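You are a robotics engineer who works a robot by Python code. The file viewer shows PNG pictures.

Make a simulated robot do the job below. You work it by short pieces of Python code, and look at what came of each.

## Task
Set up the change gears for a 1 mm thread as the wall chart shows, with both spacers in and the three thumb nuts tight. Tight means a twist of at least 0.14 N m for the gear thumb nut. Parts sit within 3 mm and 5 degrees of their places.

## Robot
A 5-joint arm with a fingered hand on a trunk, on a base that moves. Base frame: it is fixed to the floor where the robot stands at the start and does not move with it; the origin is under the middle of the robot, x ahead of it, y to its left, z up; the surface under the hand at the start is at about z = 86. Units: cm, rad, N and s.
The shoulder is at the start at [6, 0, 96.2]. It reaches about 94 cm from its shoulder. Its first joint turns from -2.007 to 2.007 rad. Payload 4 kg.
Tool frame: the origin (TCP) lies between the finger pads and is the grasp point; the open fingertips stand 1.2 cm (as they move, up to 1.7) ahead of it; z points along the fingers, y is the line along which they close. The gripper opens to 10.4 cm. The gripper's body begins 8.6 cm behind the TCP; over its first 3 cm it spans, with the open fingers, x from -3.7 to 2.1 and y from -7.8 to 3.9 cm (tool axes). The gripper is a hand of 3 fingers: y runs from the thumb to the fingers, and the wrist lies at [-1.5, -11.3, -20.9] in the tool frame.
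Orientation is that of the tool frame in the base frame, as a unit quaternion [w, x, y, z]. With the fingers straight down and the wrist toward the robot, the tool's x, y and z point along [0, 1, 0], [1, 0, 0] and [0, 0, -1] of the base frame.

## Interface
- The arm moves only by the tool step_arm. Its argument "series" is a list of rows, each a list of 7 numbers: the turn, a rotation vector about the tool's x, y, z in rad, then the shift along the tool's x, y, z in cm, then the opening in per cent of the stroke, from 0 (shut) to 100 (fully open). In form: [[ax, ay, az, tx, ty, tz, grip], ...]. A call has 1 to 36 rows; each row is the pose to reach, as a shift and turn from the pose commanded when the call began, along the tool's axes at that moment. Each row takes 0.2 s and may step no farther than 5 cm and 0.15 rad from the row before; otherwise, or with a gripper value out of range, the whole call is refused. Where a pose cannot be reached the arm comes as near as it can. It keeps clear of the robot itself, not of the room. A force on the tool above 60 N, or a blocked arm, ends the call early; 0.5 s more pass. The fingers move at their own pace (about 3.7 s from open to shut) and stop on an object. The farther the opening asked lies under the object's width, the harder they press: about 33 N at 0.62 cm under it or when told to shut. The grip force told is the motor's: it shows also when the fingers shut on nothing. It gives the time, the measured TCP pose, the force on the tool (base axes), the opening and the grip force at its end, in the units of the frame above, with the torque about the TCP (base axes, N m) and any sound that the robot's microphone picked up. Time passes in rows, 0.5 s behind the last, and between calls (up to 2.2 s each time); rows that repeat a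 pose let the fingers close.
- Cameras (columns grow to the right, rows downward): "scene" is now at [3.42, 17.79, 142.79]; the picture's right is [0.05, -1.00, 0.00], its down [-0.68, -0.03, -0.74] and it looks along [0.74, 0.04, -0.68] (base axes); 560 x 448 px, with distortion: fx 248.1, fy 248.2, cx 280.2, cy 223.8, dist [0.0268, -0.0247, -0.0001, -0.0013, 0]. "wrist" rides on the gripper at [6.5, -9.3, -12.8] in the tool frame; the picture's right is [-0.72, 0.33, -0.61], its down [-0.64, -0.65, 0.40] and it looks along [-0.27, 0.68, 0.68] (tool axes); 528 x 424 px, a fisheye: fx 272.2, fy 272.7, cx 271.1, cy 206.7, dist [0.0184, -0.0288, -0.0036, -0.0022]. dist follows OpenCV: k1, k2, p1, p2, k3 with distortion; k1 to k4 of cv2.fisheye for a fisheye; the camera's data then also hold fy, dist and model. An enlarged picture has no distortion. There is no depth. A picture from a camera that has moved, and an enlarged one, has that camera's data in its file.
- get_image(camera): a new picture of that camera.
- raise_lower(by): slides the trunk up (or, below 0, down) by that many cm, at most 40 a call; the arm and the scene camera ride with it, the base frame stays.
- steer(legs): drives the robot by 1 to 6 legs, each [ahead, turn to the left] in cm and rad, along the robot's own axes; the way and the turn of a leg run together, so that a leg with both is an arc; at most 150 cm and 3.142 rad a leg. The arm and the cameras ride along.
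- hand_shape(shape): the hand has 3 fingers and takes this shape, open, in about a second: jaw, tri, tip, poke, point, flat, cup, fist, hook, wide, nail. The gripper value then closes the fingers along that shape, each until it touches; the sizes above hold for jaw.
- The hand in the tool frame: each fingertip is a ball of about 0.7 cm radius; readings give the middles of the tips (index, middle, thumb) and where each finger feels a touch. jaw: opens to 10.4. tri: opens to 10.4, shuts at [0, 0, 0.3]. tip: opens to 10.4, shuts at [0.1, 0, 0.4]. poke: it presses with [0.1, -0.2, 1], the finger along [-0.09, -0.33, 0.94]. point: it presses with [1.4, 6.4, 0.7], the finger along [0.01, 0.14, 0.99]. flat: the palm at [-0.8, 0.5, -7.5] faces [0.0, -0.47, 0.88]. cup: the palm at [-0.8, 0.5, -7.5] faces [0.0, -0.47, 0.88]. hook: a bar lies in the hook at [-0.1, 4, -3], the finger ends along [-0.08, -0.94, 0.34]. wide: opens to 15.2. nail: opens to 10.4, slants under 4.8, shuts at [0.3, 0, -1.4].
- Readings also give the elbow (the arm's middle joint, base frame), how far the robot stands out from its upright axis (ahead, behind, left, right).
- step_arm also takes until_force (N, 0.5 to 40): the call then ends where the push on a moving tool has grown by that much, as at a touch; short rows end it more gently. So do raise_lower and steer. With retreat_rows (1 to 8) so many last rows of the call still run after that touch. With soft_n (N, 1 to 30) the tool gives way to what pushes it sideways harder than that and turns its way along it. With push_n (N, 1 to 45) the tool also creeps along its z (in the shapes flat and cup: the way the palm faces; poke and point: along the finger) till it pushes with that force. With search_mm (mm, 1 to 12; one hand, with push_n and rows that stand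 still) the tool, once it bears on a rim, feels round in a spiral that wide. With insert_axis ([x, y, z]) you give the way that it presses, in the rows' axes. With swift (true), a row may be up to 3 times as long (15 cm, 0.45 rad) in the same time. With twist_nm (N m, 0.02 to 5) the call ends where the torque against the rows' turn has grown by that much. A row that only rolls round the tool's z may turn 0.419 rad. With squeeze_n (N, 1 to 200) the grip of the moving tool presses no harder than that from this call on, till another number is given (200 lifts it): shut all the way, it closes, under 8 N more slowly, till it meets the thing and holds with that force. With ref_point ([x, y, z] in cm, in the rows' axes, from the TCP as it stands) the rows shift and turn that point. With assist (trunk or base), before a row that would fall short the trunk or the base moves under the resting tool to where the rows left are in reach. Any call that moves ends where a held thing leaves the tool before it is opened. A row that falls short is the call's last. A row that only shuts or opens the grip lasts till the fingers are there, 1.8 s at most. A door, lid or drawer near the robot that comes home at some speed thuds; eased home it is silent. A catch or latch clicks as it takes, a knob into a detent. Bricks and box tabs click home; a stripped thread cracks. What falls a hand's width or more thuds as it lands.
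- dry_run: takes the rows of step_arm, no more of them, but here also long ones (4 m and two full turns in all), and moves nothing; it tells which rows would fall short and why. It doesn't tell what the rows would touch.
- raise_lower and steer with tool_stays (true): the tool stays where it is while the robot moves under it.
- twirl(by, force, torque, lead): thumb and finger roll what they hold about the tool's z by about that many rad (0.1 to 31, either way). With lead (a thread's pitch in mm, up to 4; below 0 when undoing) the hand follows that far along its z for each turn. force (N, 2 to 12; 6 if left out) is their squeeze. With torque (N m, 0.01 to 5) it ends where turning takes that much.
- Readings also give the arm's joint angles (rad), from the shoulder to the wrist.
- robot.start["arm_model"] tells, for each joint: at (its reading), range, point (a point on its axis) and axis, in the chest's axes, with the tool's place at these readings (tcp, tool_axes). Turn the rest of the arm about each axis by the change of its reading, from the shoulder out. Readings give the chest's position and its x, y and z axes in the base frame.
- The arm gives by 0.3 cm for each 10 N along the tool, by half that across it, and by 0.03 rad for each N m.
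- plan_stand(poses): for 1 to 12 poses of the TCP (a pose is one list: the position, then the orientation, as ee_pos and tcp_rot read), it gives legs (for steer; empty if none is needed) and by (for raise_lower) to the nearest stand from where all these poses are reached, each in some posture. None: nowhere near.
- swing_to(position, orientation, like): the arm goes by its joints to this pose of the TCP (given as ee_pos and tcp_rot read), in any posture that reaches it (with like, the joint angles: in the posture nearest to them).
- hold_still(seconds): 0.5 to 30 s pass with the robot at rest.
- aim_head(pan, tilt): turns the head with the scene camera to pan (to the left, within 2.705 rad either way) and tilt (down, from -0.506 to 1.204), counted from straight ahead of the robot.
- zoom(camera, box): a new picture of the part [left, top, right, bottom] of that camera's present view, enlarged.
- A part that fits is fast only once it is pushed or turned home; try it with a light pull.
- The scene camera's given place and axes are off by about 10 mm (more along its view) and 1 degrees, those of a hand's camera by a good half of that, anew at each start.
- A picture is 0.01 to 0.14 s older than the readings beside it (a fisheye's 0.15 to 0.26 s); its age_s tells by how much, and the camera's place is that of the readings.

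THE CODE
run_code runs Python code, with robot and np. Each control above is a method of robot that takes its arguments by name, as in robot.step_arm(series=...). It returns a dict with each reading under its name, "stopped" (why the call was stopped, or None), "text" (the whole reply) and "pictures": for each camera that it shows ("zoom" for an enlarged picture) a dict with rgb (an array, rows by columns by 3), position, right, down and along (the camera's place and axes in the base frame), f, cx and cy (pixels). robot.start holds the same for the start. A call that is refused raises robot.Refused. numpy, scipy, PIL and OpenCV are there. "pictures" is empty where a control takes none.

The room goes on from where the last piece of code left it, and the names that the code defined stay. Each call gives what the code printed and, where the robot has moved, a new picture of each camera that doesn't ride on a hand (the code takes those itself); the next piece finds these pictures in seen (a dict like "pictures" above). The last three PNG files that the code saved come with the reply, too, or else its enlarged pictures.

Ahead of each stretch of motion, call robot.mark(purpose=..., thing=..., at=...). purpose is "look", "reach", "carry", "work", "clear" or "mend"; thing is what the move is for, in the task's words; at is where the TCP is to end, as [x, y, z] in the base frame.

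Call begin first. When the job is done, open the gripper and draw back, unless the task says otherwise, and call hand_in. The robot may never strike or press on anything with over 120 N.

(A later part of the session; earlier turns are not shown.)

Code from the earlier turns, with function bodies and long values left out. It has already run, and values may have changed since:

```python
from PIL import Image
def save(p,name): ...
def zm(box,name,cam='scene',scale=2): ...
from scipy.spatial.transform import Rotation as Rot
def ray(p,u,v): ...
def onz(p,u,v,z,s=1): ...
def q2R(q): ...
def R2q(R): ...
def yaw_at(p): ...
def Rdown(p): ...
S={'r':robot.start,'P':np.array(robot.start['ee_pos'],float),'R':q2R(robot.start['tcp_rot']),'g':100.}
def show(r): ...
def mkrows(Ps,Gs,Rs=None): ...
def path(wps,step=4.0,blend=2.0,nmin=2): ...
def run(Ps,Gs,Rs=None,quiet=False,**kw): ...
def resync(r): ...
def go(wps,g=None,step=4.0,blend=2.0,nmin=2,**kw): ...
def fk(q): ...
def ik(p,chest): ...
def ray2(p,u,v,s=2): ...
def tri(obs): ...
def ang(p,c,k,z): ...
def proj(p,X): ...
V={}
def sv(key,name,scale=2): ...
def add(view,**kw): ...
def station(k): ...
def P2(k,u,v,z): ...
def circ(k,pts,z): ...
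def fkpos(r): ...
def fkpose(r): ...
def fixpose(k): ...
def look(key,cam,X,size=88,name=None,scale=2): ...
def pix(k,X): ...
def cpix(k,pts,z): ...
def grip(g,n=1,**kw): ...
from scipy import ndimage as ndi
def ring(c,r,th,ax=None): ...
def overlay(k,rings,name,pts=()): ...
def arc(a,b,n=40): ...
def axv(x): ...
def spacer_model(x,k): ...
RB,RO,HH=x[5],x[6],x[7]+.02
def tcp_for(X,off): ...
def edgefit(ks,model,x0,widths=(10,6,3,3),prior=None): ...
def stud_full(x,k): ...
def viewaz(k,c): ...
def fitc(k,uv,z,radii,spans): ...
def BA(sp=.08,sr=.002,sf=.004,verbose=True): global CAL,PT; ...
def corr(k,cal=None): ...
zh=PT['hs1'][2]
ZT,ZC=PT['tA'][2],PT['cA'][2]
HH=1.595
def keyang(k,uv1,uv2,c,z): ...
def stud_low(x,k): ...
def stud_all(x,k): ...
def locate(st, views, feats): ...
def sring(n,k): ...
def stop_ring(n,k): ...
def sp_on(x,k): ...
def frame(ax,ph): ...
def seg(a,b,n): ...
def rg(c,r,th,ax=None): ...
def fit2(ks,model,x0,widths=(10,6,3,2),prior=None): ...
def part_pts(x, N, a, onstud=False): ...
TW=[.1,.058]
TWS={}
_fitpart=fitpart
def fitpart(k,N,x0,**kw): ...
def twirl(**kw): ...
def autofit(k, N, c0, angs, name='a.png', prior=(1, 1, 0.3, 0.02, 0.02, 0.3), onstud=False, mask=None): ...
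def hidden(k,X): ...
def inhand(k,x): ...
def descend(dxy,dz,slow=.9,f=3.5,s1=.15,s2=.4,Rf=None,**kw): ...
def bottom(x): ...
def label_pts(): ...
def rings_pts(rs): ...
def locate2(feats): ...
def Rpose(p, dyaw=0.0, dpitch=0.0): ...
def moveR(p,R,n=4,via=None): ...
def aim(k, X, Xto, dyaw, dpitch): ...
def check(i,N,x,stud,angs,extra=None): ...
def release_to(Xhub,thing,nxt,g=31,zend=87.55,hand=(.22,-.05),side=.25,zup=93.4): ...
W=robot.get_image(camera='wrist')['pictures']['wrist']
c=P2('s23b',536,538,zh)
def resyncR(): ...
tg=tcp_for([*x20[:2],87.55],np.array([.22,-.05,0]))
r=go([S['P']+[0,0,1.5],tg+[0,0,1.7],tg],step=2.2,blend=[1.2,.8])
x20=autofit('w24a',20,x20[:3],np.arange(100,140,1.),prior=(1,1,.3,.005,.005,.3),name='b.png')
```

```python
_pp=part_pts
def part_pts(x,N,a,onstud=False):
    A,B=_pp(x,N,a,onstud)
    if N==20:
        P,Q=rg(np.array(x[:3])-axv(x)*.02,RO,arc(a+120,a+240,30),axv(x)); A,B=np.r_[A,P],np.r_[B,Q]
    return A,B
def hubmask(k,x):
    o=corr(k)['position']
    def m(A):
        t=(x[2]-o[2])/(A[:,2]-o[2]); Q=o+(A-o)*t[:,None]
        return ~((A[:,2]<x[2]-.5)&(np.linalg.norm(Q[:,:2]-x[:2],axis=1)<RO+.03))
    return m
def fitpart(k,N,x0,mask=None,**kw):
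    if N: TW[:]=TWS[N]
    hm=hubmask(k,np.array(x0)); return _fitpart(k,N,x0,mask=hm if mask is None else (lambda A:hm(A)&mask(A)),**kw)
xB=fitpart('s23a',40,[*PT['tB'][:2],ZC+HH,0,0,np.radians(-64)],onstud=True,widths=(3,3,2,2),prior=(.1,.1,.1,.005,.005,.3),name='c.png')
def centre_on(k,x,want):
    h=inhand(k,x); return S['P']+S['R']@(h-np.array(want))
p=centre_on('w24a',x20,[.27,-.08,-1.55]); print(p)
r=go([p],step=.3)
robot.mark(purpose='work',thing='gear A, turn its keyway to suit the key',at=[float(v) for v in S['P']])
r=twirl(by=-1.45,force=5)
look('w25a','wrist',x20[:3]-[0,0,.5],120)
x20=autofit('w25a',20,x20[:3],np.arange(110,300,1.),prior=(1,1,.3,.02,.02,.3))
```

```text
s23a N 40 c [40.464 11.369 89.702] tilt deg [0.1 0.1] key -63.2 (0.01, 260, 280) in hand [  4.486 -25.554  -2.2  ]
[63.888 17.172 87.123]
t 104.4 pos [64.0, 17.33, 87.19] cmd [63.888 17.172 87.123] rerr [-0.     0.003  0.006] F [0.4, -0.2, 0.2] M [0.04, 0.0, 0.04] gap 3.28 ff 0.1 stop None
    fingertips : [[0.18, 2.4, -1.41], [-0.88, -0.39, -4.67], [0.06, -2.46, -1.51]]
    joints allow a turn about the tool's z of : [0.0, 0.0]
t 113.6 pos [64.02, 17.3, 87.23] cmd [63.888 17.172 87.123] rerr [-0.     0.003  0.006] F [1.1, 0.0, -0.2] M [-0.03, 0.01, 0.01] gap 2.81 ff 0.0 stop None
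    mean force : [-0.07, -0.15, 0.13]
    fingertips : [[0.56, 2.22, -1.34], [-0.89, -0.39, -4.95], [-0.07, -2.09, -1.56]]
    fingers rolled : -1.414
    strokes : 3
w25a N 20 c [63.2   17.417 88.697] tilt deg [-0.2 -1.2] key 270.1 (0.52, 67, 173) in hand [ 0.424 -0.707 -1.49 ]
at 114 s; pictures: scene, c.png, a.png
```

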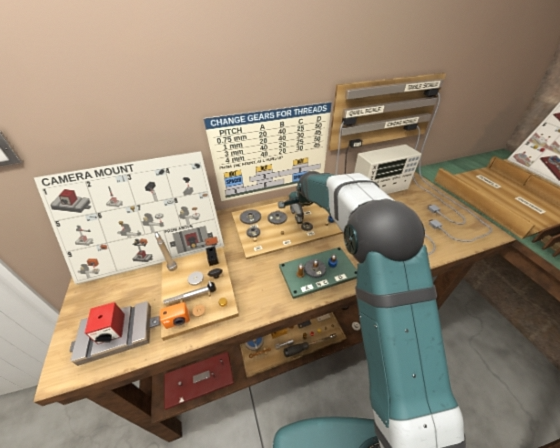

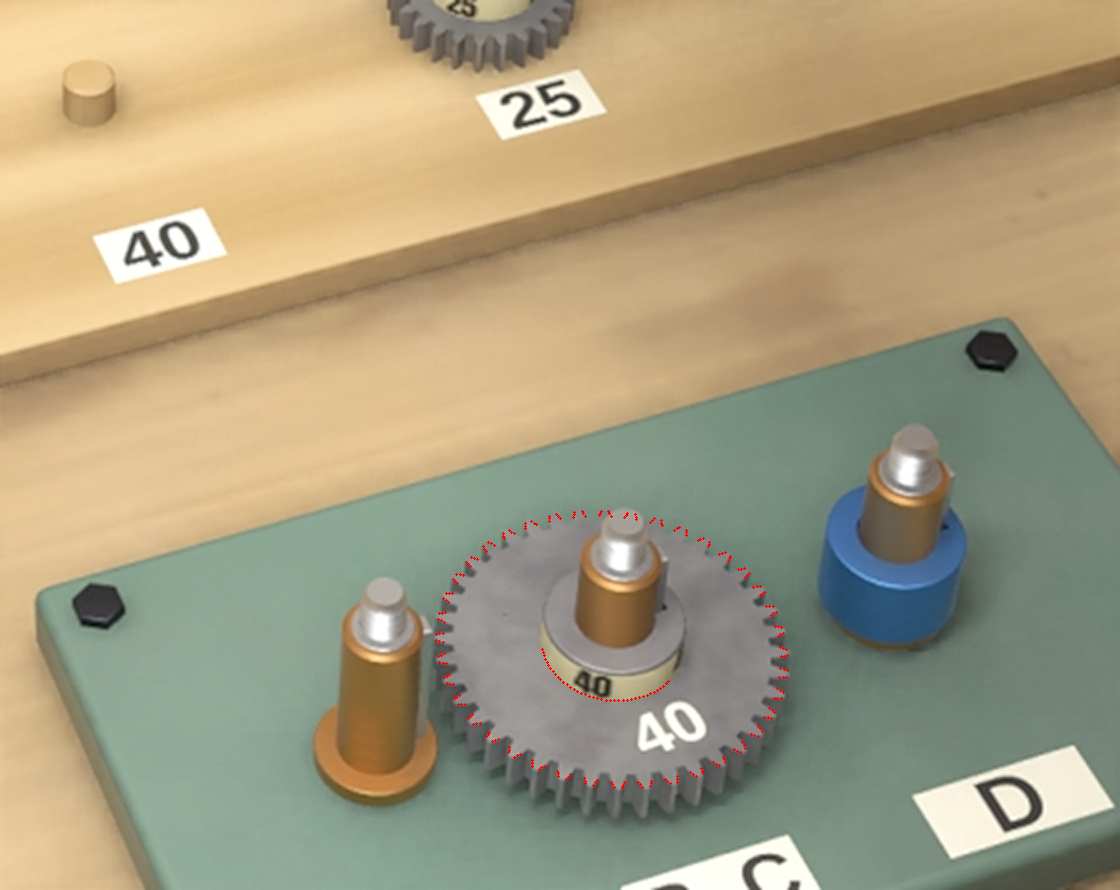

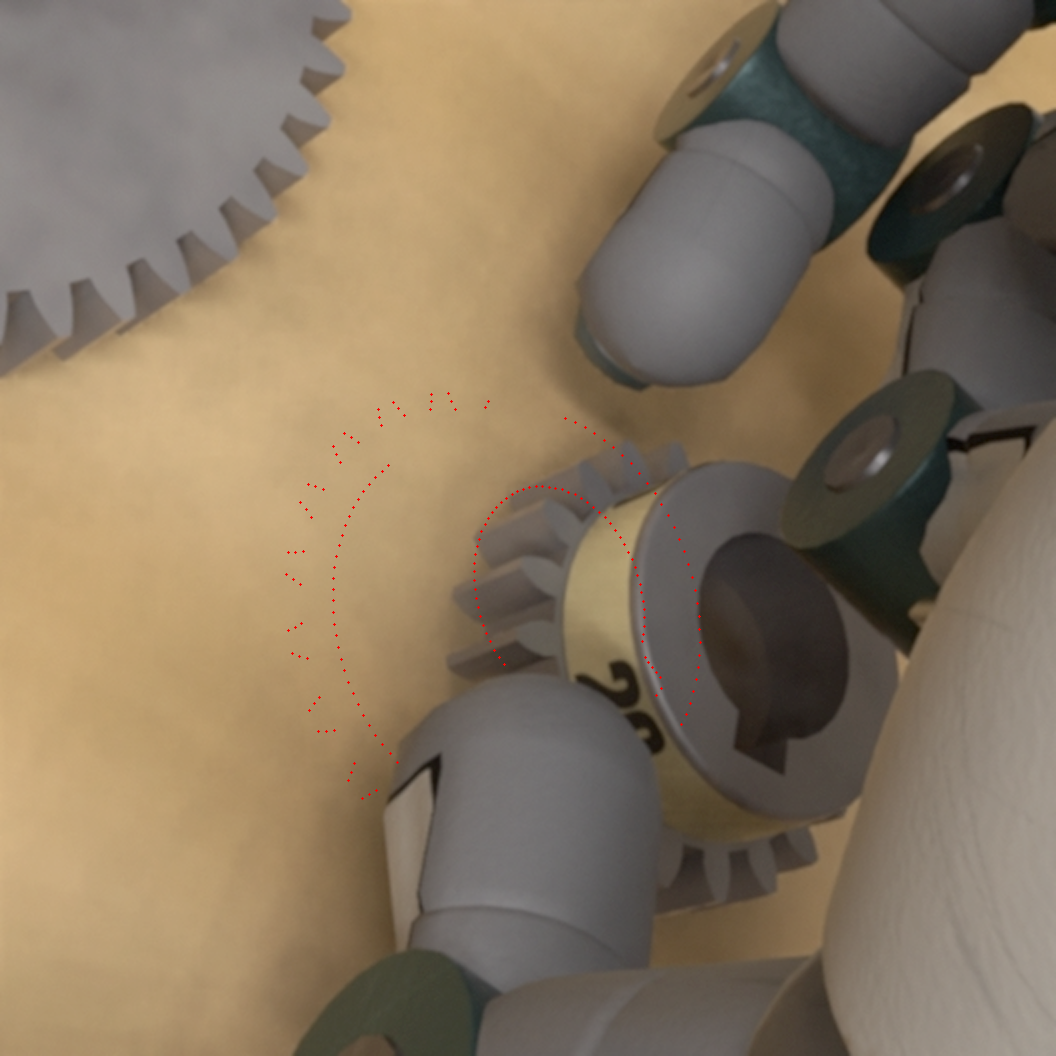

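```python
c=P2('w25a',773,636,88.7)
x20=autofit('w25a',20,c,np.arange(170,240,1.),prior=(1,1,.3,.02,.02,.3))
```

```text
w25a N 20 c [64.432 16.016 88.739] tilt deg [ 0.1 -0. ] key 204.7 (0.19, 151, 168) in hand [-1.219  0.176 -1.537]
at 114 s; pictures: a.png
```

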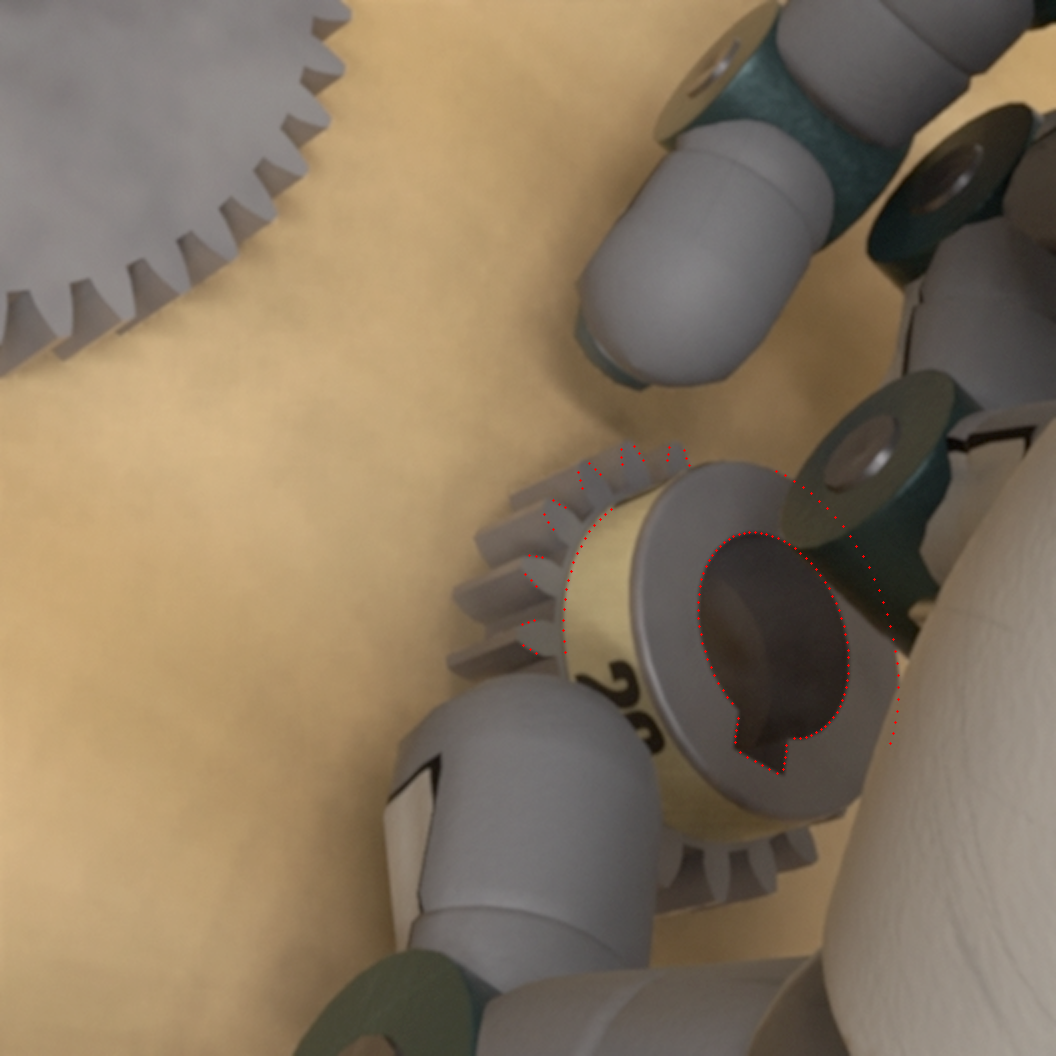

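```python
p=centre_on('w25a',x20,[.42,-.05,-1.55]); print(p)
r=go([p],g=30,step=.8)
r=twirl(by=-.7,force=4)
def findpart(k,N,angs,hz=-1.55,size=120,name='a.png',z=None,prior=(1,1,.3,.02,.02,.3)):
    Pt,Rt=fkpose(S['r']); c0=Pt+Rt@np.array([.2,0,hz])
    if z is not None: c0[2]=z
    look(k,'wrist',c0-[0,0,.4],size)
    C=corr(k); G=np.sqrt(sum(ndi.gaussian_gradient_magnitude(np.sqrt(V[k]['rgb'][...,i]+8.),1.5)**2 for i in range(3))); G=np.minimum(G,.4)
    a=viewaz(k,c0); A=np.r_[ring(c0,RB,arc(0,354,60)),ring(c0-[0,0,.8 if N else HH],RO,arc(a-75,a+10,25)),ring(c0,RO,arc(a-150,a+20,40))]
    def sc(A):
        uv=proj(C,A); return ndi.map_coordinates(G,[uv[:,1],uv[:,0]],order=1).mean()
    b=max(((sc(A+[dx,dy,0]),dx,dy) for dx in np.arange(-1.8,1.81,.04) for dy in np.arange(-1.8,1.81,.04)))
    return autofit(k,N,c0+[b[1],b[2],0],angs,name=name,prior=prior)
x20=findpart('w26a',20,np.arange(200,290,1.))
```

```text
[64.486 15.629 87.11 ]
t 114.8 pos [64.37, 15.63, 87.18] cmd [64.486 15.629 87.11 ] rerr [0.003 0.003 0.003] F [0.1, 2.0, 2.0] M [-0.05, 0.05, -0.15] gap 3.13 ff 0.0 stop None
    fingertips : [[0.25, 2.28, -1.37], [-0.97, -0.43, -4.73], [0.22, -2.4, -1.48]]
    touch : [None, None, [-0.52, -4.84, -1.37]]
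    joints allow a turn about the tool's z of : [0.0, 0.0]
t 123.8 pos [64.52, 15.67, 87.13] cmd [64.486 15.629 87.11 ] rerr [0.001 0.002 0.002] F [-0.4, -0.3, -1.1] M [0.0, 0.02, -0.01] gap 2.86 ff 0.0 stop None
    mean force : [-0.19, 0.2, 0.21]
    fingertips : [[0.26, 2.09, -1.39], [-0.85, -0.34, -4.74], [0.29, -2.24, -1.52]]
    fingers rolled : -0.681
    strokes : 3
w26a N 20 c [64.397 15.88  88.804] tilt deg [-0.3 -0.1] key 258.6 (0.19, 183, 194) in hand [ 0.229 -0.12  -1.631]
at 124 s; pictures: scene, a.png
```

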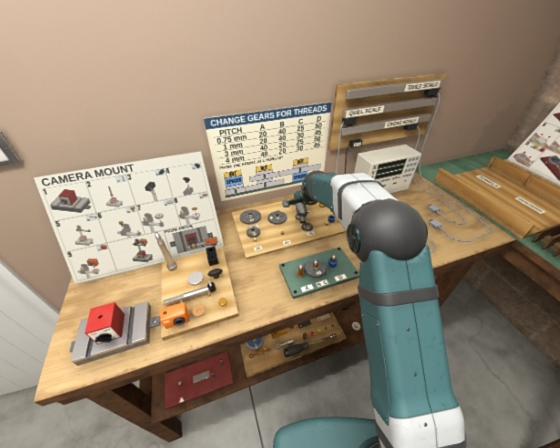

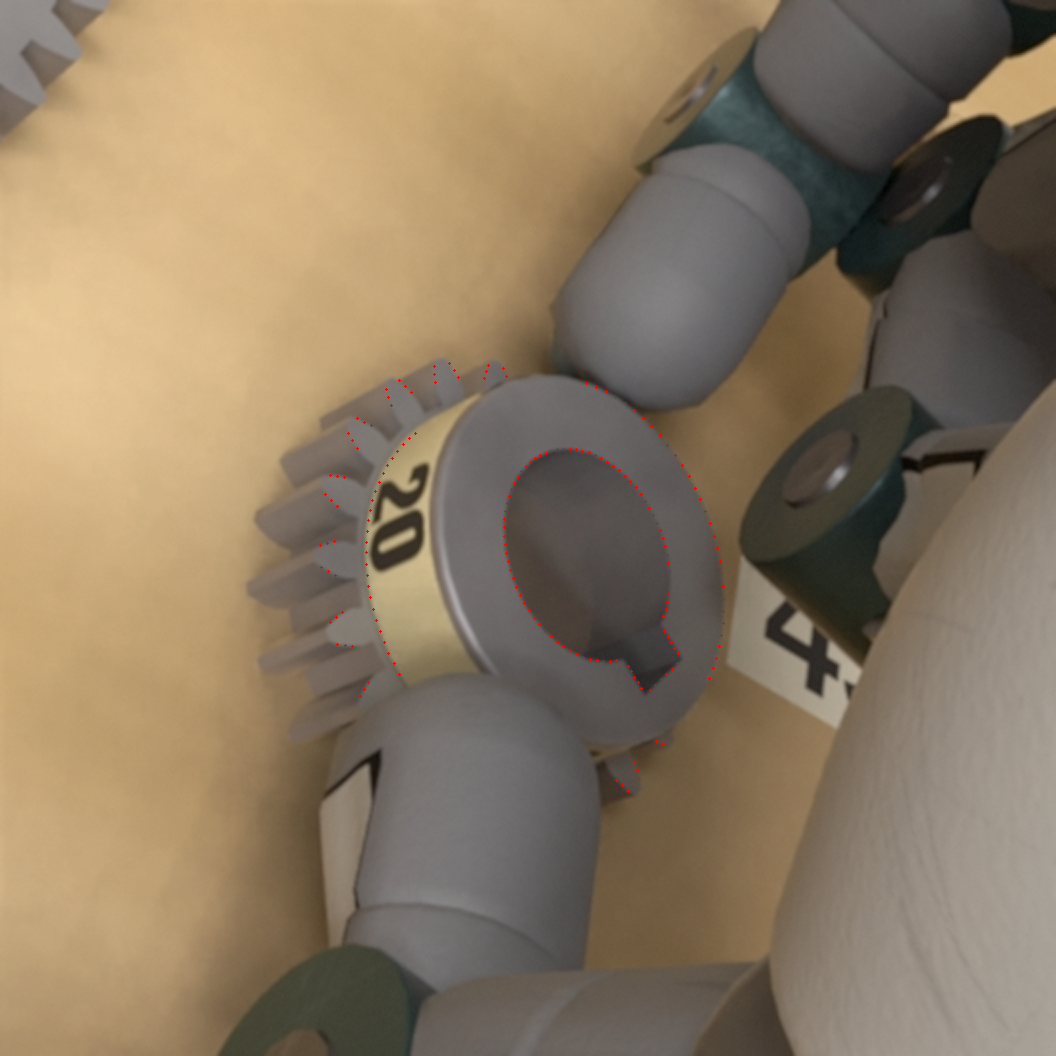

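```python
look('s26a','scene',PT['h25'],50,'b.png')
p=centre_on('w26a',x20,[.35,-.15,-1.55]); print(p)
r=go([p],step=.8)
r=twirl(by=-.38,force=4)
x20=findpart('w27a',20,np.arange(250,320,1.))
```

```text
[64.54  15.516 87.191]
t 124.5 pos [64.62, 15.54, 87.31] cmd [64.54  15.516 87.191] rerr [0.001 0.002 0.001] F [2.0, 2.4, 1.9] M [-0.04, 0.05, -0.09] gap 3.2 ff 0.1 stop None
    fingertips : [[0.1, 2.26, -1.39], [-0.86, -0.37, -4.66], [0.17, -2.3, -1.57]]
    touch : [None, None, [-0.43, -4.97, -1.28]]
    joints allow a turn about the tool's z of : [0.0, 0.0]
t 133.8 pos [64.5, 15.58, 87.36] cmd [64.54  15.516 87.191] rerr [0.001 0.002 0.002] F [0.0, 0.0, 0.7] M [-0.01, -0.02, -0.01] gap 2.72 ff 0.1 stop None
    mean force : [0.08, 0.22, 0.69]
    fingertips : [[0.29, 2.18, -1.29], [-0.76, -0.18, -4.82], [0.29, -2.23, -1.48]]
    fingers rolled : -0.367
    strokes : 3
w27a N 20 c [64.418 15.773 88.794] tilt deg [-0.2 -0.2] key 287.6 (0.19, 186, 192) in hand [ 0.187 -0.143 -1.532]
at 134 s; pictures: scene, b.png, a.png
```

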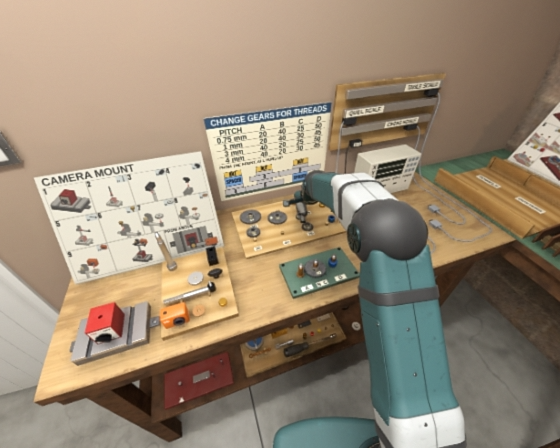

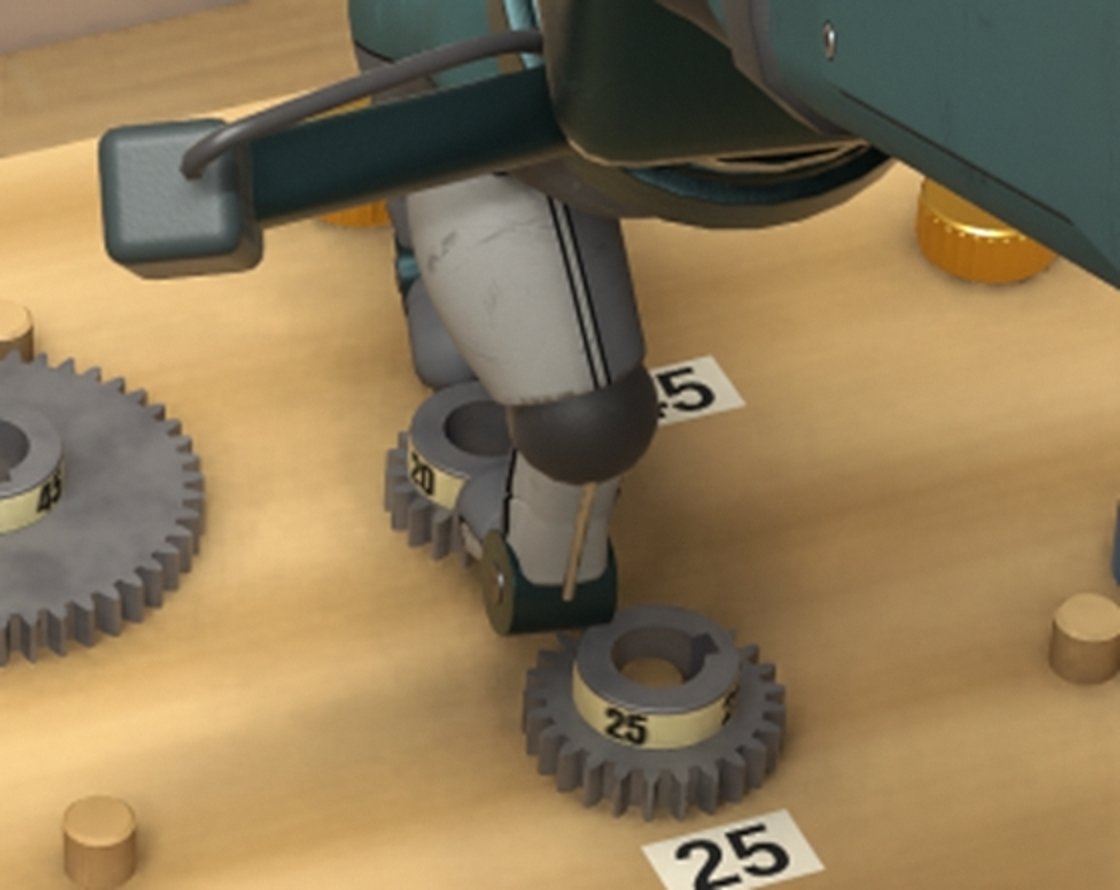

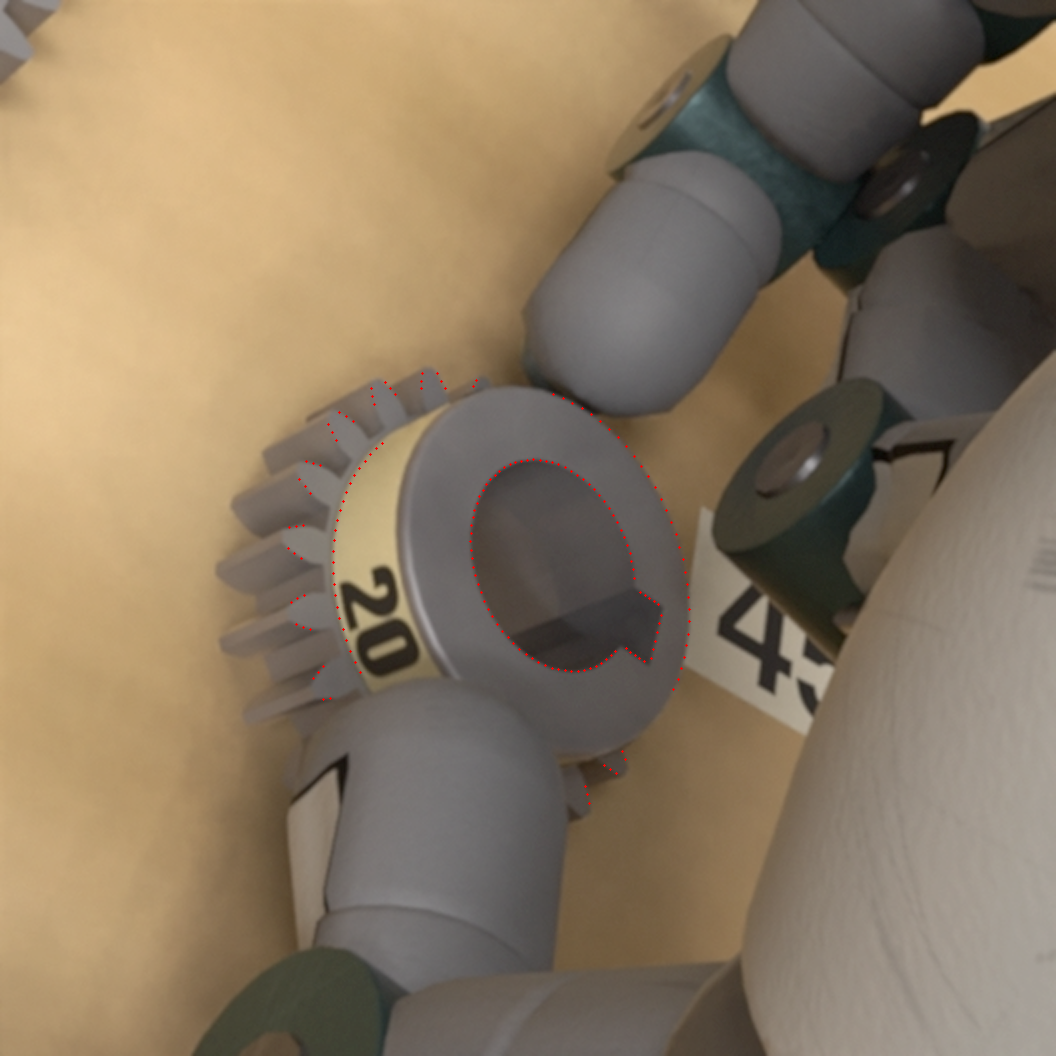

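```python
robot.mark(purpose='carry',thing='gear A, 20 teeth, onto stud A',at=[38.8,15.3,88.3])
p=S['P']-[0,0,.09]
r=run([p,p,p],[0,0,0],squeeze_n=8)
r=go([S['P']+[0,0,.7]],step=.5)
x20=findpart('w28a',20,np.arange(270,305,1.),prior=(1,1,.3,.1,.1,.3),name='b.png')
def carry(k,x,stud,clear=.5,step=2.6):
    offb=inhand(k,bottom(x)); tg=tcp_for([*PT['t'+stud][:2],ZT+clear],offb); p=S['P'].copy(); S['hand']=inhand(k,x)
    return go([p+[0,0,2.4],np.r_[p[:2]*.45+tg[:2]*.55,tg[2]+.9],tg+[0,0,.75],tg],blend=[1.2,3,.7],step=step)
if r['stopped'] is None and r['finger_gap']>1.85:
    r=carry('w28a',x20,'A')
    x20=check(29,20,x20,'A',np.arange(-80,-50,1.))
```

```text
t 135.3 pos [64.49, 15.6, 87.32] cmd [64.54  15.516 87.101] rerr [0.001 0.002 0.003] F [-0.4, 0.4, 1.7] M [-0.05, -0.03, -0.01] gap 1.98 ff 7.7 stop None
    mean force : [-0.45, -0.51, 1.14]
    fingertips : [[0.28, 1.68, -1.38], [-0.82, -0.28, -5.45], [0.26, -1.8, -1.46]]
    touch : [[0.12, 1.2, -1.13], None, [0.05, -1.31, -1.05]]
    joints allow a turn about the tool's z of : [0.0, 0.0]
t 136.4 pos [64.62, 15.42, 87.95] cmd [64.54  15.516 87.801] rerr [0.001 0.002 0.002] F [0.3, 0.3, -0.9] M [0.01, 0.0, -0.02] gap 1.93 ff 7.8 stop None
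    fingertips : [[0.37, 1.73, -1.25], [-0.72, -0.29, -5.85], [0.26, -1.8, -1.46]]
    touch : [[0.08, 1.16, -1.03], None, [0.08, -1.28, -1.16]]
    joints allow a turn about the tool's z of : [0.0, 0.0]
w28a N 20 c [64.361 15.782 89.292] tilt deg [-0.1 -0.2] key 287.3 (0.2, 162, 167) in hand [ 0.211 -0.146 -1.545]
t 140.3 pos [38.95, 15.55, 92.96] cmd [38.884 15.348 92.889] rerr [0.005 0.007 0.009] F [0.4, -0.4, -0.5] M [0.03, 0.04, -0.02] gap 1.93 ff 7.6 stop None
    fingertips : [[0.37, 1.73, -1.25], [-0.72, -0.29, -5.85], [0.26, -1.8, -1.46]]
    touch : [[0.13, 1.18, -1.05], None, [0.1, -1.32, -1.05]]
    joints allow a turn about the tool's z of : [0.0, 0.0]
station w29 [ 0.005 -0.058 -0.042 -0.    -0.    -0.   ] (0.2, 120, 120)
w29a N 20 c [38.742 15.556 94.48 ] tilt deg [ 0.  -0.4] key -66.3 (0.19, 153, 163) in hand [ 0.214 -0.161 -1.56 ]
bottom rel [0.055 0.062 0.546] over collar 4.7481974809561365
at 140 s; pictures: scene, b.png, a.png
```

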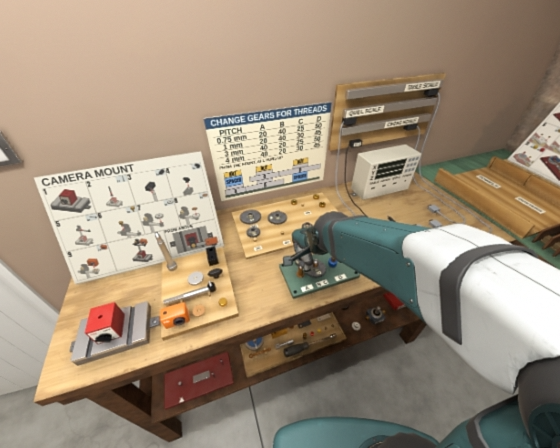

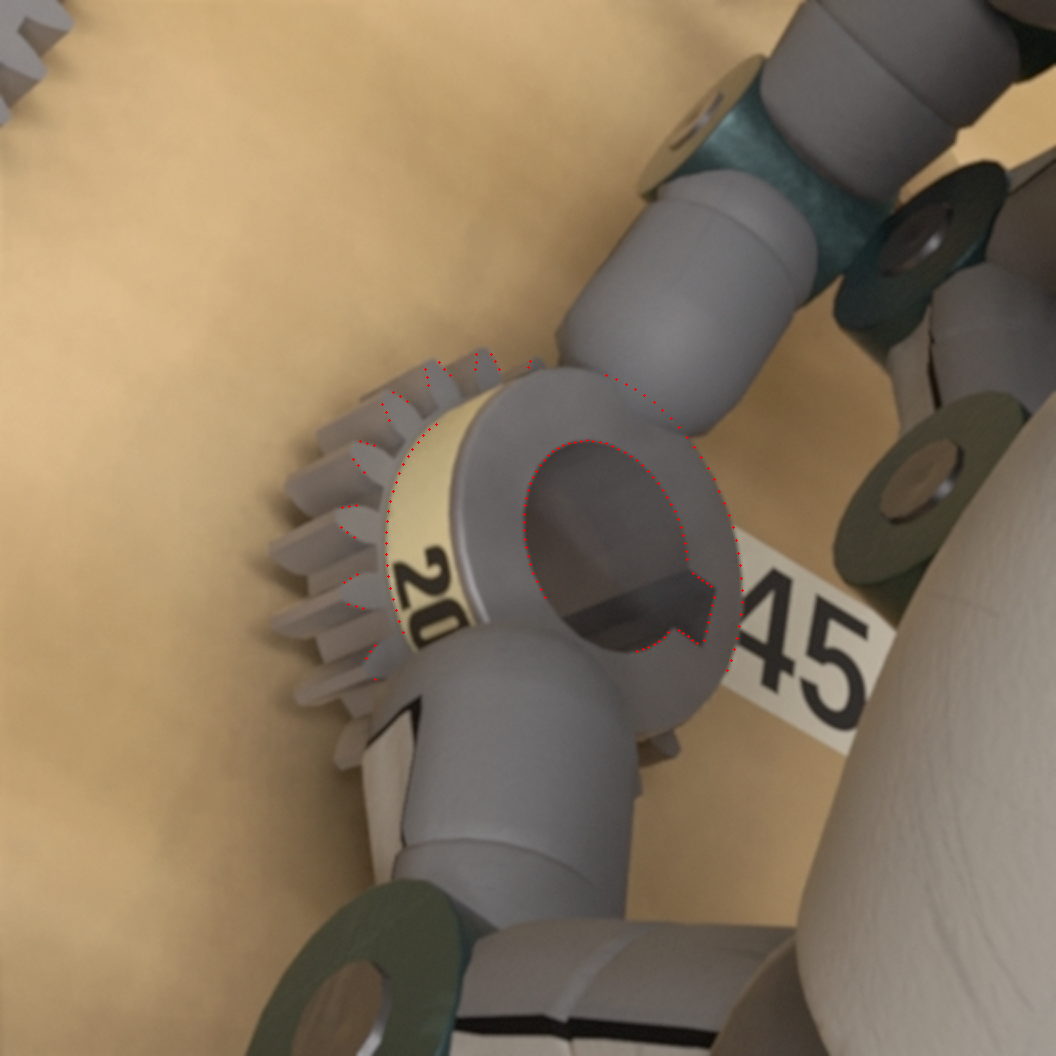

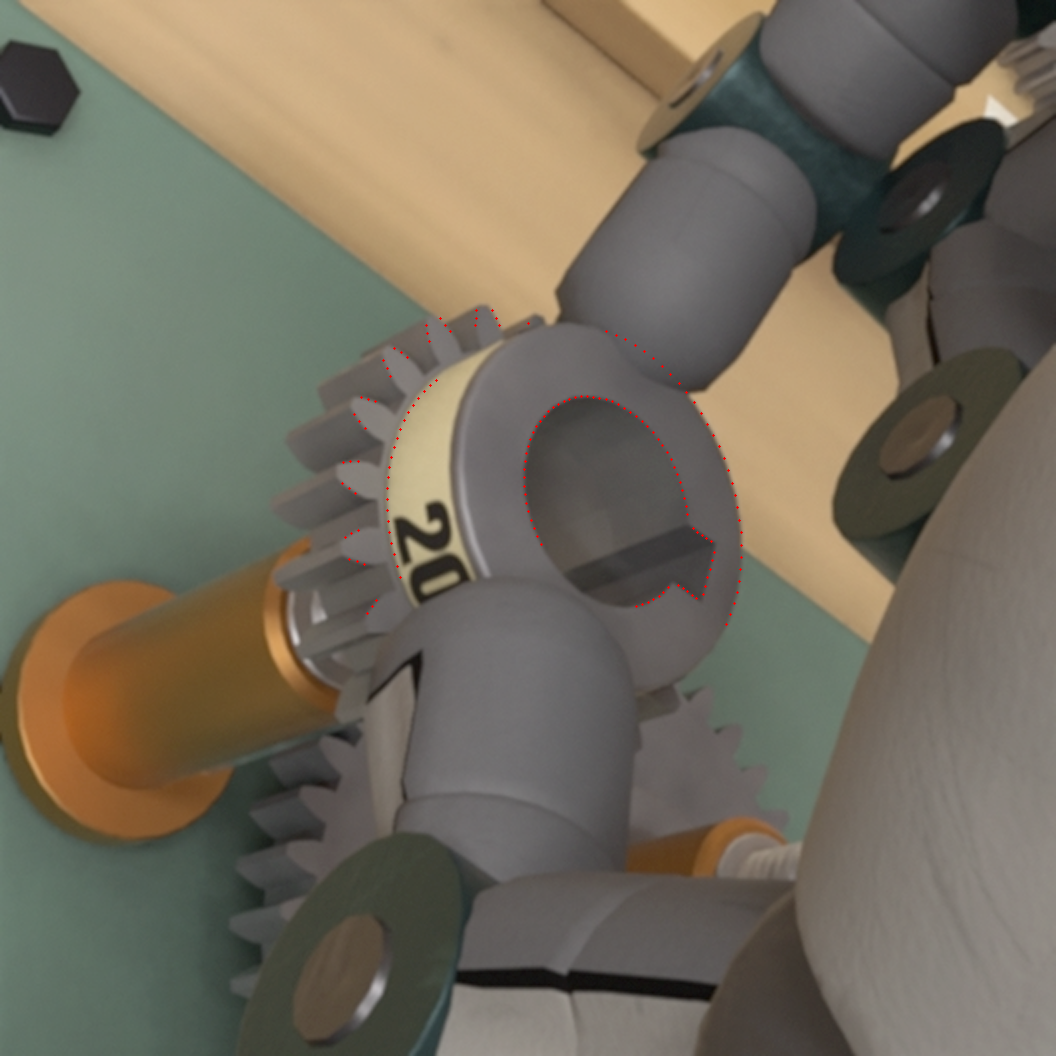

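```python
def lower_over(x,stud,dz=-.7):
    p=S['P']+(np.r_[PT['t'+stud][:2],ZT+dz]-bottom(x)); R=Rdown(p)@(Rdown(S['P']).T@S['R']); return moveR(p,R,4)
r=lower_over(x20,'A')
x20=check(30,20,x20,'A',np.arange(-75,-55,1.))
d=(PT['tA']-bottom(x20))[:2]
if np.linalg.norm(d)<.2:
    r=descend(d*.8,bottom(x20)[2]-ZC-.3,f=3,s2=.3)
    look('w31a','wrist',S['P']+[0,0,1.5],150,'b.png')
```

```text
t 141.4 pos [38.71, 15.4, 91.8] cmd [38.829 15.286 91.643] rerr [0.005 0.006 0.007] F [0.1, -0.4, -0.3] M [-0.02, 0.0, 0.04] gap 1.93 ff 8.2 stop None
    fingertips : [[0.37, 1.73, -1.25], [-0.72, -0.29, -5.85], [0.26, -1.8, -1.46]]
    touch : [[0.07, 1.18, -1.02], None, [0.09, -1.34, -1.12]]
    joints allow a turn about the tool's z of : [0.0, 0.0]
station w30 [ 0.052 -0.072 -0.048 -0.     0.    -0.   ] (0.19, 116, 120)
w30a N 20 c [38.757 15.482 93.324] tilt deg [-0.  -0.5] key -66.2 (0.19, 151, 163) in hand [ 0.215 -0.165 -1.564]
bottom rel [ 0.071 -0.01  -0.61 ] over collar 3.5919760270558925
t 144.8 pos [38.89, 15.35, 88.5] cmd [38.772 15.294 88.351] rerr [0.005 0.006 0.005] F [0.2, -1.7, 0.8] M [0.01, 0.05, 0.01] gap 1.95 ff 8.0 stop None
    fingertips : [[0.37, 1.73, -1.25], [-0.76, -0.19, -5.92], [0.26, -1.8, -1.46]]
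    touch : [[0.12, 1.23, -1.09], [-0.26, 0.0, -3.64], [0.17, -1.31, -1.1]]
    joints allow a turn about the tool's z of : [0.0, 0.0]
fk [38.904 15.455 88.558] went 3.2919760270558953
at 145 s; pictures: scene, a.png, b.png
```

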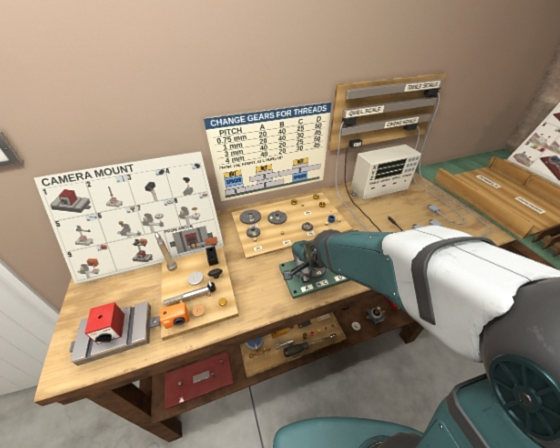

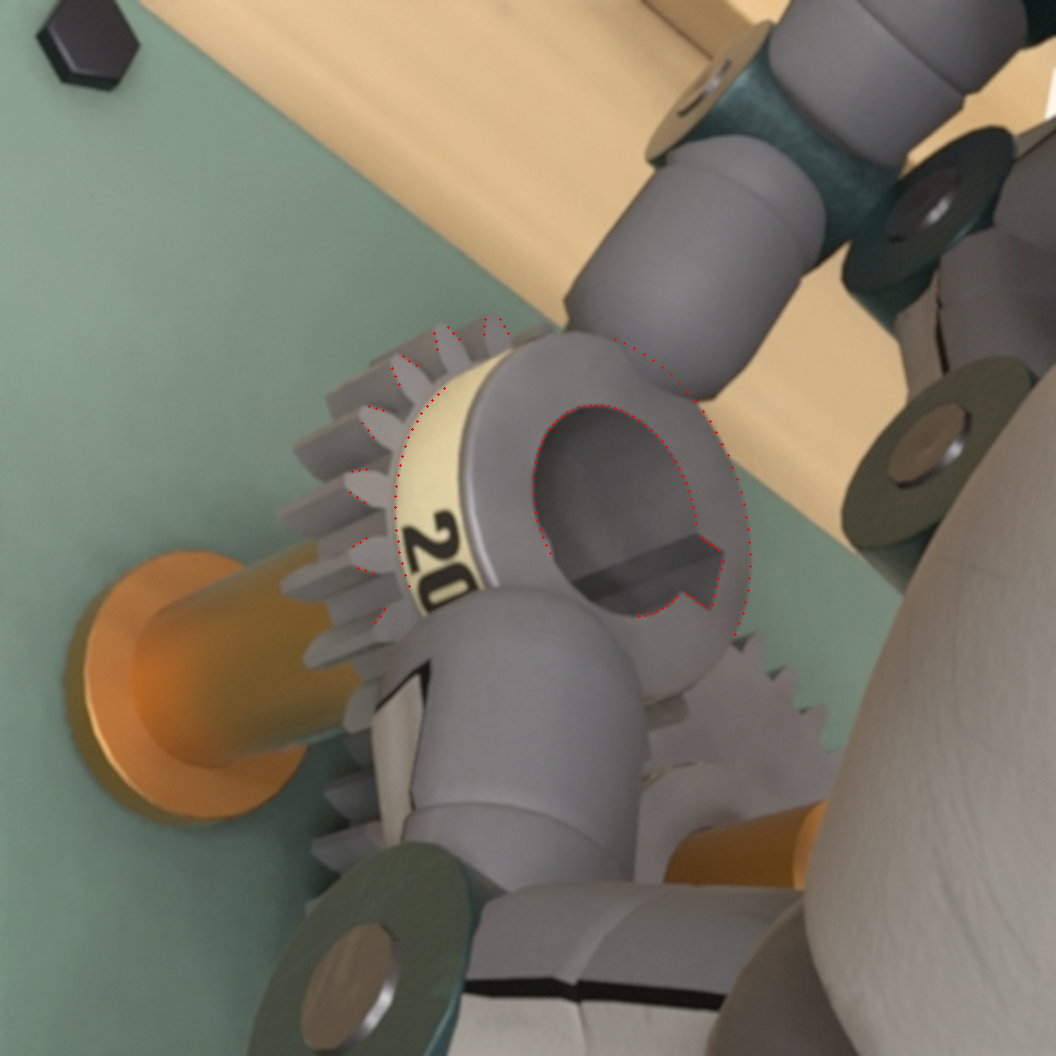

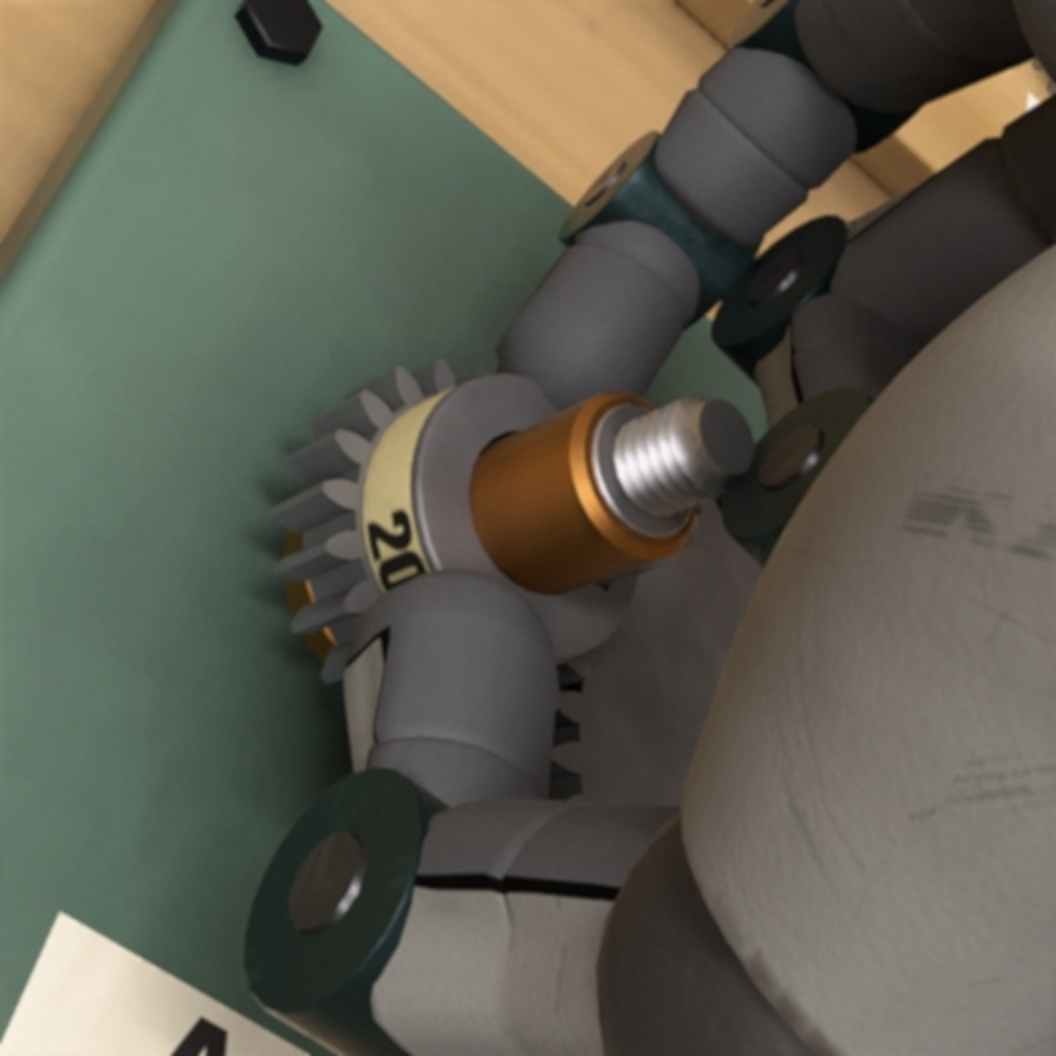

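```python
look('s31a','scene',PT['h30'],60)
x30=autofit('s31a',30,PT['h30'],np.arange(-75,-50,1.),name=None,prior=(1,1,.01,.005,.005,.3))
S['P']=S['P']+[.08,.05,.12]
r=release_to(PT['h30'],'gear A on stud A','gear C, 30 teeth',hand=(.33,-.1),side=.33,zup=93.6)
x30=findpart('w32a',30,np.arange(-75,-50,1.),size=130,z=88.68,prior=(1,1,.3,.005,.005,.3))
look('s32a','scene',PT['tB']-[0,0,2],70,'b.png')
```

```text
s31a N 30 c [55.527 31.338 88.652] tilt deg [0.2 0.1] key -63.4 (0.2, 270, 306) in hand [ 9.87  20.765 -0.102]
t 146.6 pos [38.79, 15.19, 88.34] cmd [38.957 15.031 88.471] rerr [0.002 0.003 0.003] F [0.3, -0.5, -1.0] M [0.03, 0.01, 0.04] gap 2.81 ff 0.1 stop None
    fingertips : [[0.15, 2.03, -1.29], [-0.83, -0.35, -5.53], [0.16, -2.17, -1.49]]
    joints allow a turn about the tool's z of : [0.0, 0.0]
t 150.0 pos [55.93, 31.16, 87.51] cmd [55.808 31.094 87.55 ] rerr [0.    0.004 0.005] F [0.8, -0.6, -1.1] M [0.01, 0.01, -0.01] gap 3.18 ff 0.0 stop None
    fingertips : [[0.2, 2.24, -1.34], [-0.86, -0.41, -4.69], [0.29, -2.4, -1.5]]
    joints allow a turn about the tool's z of : [0.0, 0.0]
w32a N 30 c [55.541 31.456 88.683] tilt deg [ 0.  -0.1] key -63.2 (0.19, 233, 245) in hand [ 0.405 -0.171 -1.103]
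at 150 s; pictures: scene, a.png, b.png
```

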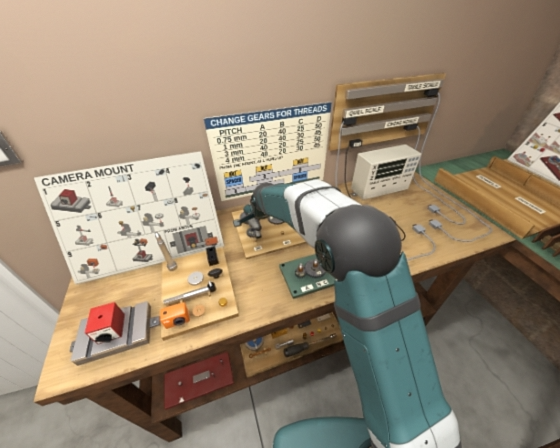

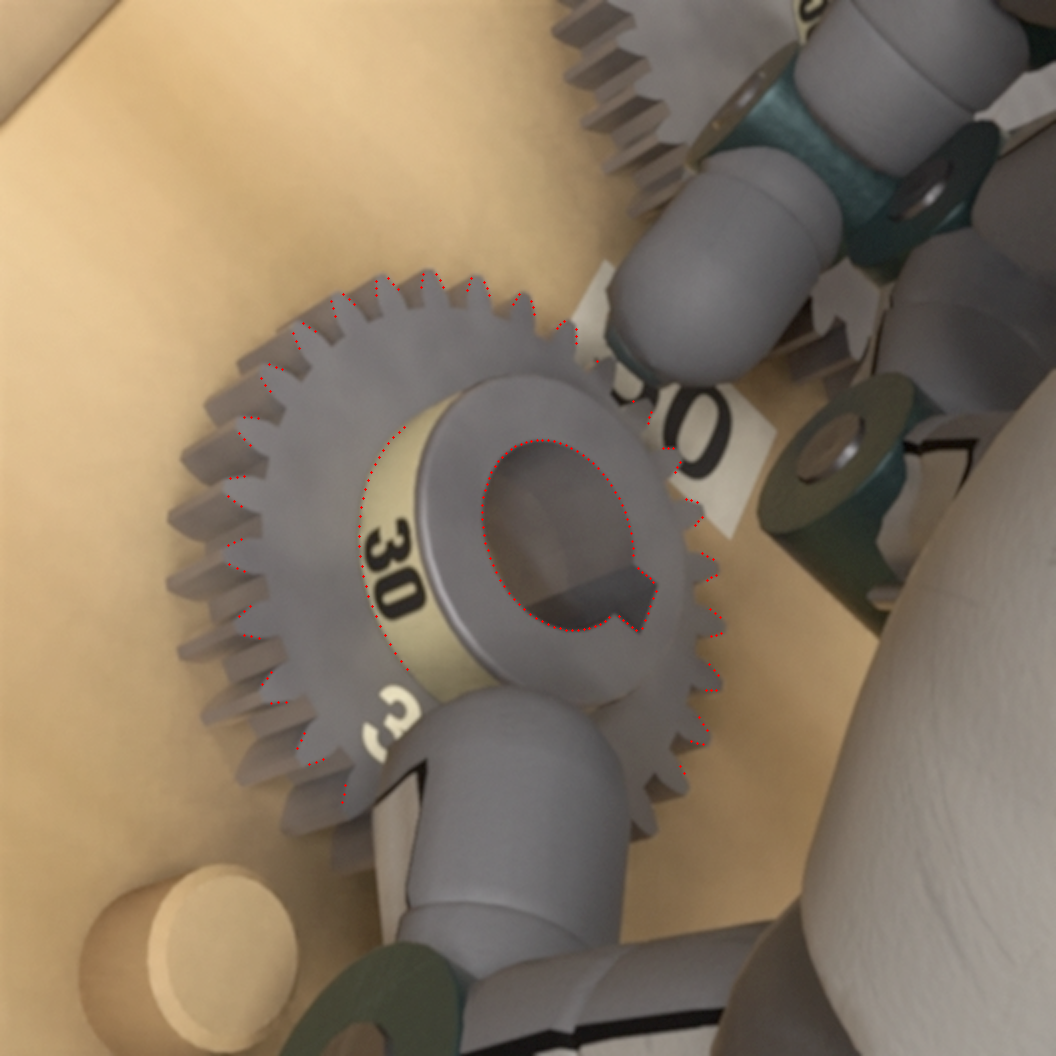

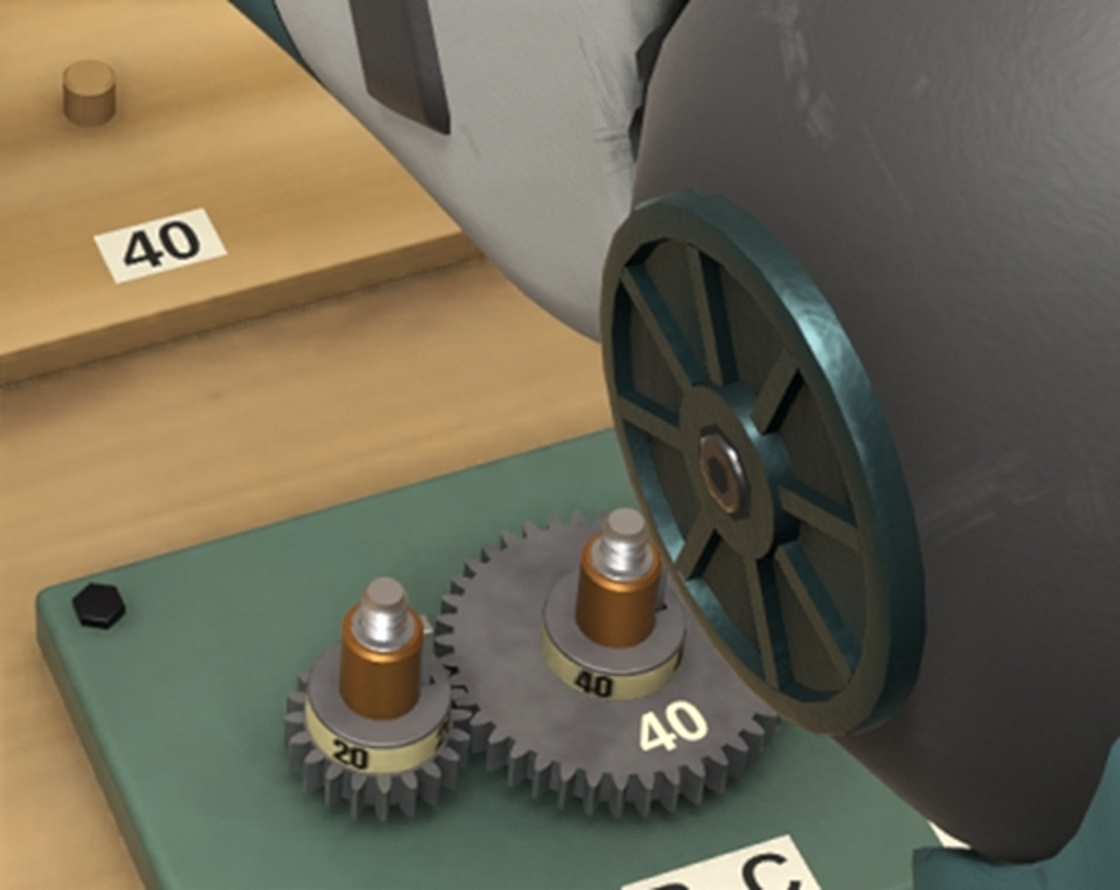

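```python
xB=fitpart('s32a',40,[*PT['tB'][:2],ZC+HH,0,0,np.radians(-63.2)],onstud=True,widths=(3,3,2,2),prior=(.03,.03,.3,.02,.02,.3))
xA=fitpart('s32a',20,[*PT['tA'][:2],ZC+HH,0,0,np.radians(-66.2)],onstud=True,widths=(3,3,2,2),prior=(.03,.03,.3,.02,.02,.3))
p=centre_on('w32a',x30,[.34,-.1,-1.57]); print(p)
r=go([p],step=.3)
robot.mark(purpose='work',thing='gear C, turn its keyway to suit the key',at=[float(v) for v in S['P']])
r=twirl(by=-.21,force=5)
x30=findpart('w33a',30,np.arange(-70,-30,1.),size=130)
```

```text
s32a N 40 c [40.425 11.371 89.762] tilt deg [0.  0.3] key -62.5 (0.23, 220, 280) in hand [-10.751 -22.696  -2.208]
s32a N 20 c [38.685 15.499 89.714] tilt deg [ 0.4 -0. ] key -67.7 (0.2, 127, 153) in hand [ -6.282 -22.397  -2.141]
[55.716 31.119 87.083]
t 150.8 pos [55.91, 31.24, 87.2] cmd [55.716 31.119 87.083] rerr [0.001 0.006 0.007] F [0.7, -0.5, 2.0] M [0.01, -0.04, -0.03] gap 3.18 ff 0.0 stop None
    fingertips : [[0.2, 2.24, -1.34], [-0.86, -0.41, -4.69], [0.29, -2.4, -1.5]]
    touch : [[0.6, 2.06, -0.59], None, None]
    joints allow a turn about the tool's z of : [0.0, 0.0]
t 158.1 pos [55.7, 31.23, 87.15] cmd [55.716 31.119 87.083] rerr [0.001 0.006 0.008] F [0.7, -0.1, -0.1] M [0.01, -0.01, -0.02] gap 2.7 ff 0.1 stop None
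    mean force : [0.04, -0.21, 1.44]
    fingertips : [[0.26, 2.03, -1.4], [-0.88, -0.32, -4.9], [0.41, -2.21, -1.47]]
    touch : [[0.64, 1.69, -0.69], None, None]
    fingers rolled : -0.175
    strokes : 2
w33a N 30 c [55.646 31.206 88.827] tilt deg [ 0.1 -0.1] key -51.6 (0.19, 198, 203) in hand [ 0.132 -0.107 -1.636]
at 158 s; pictures: scene, a.png
```

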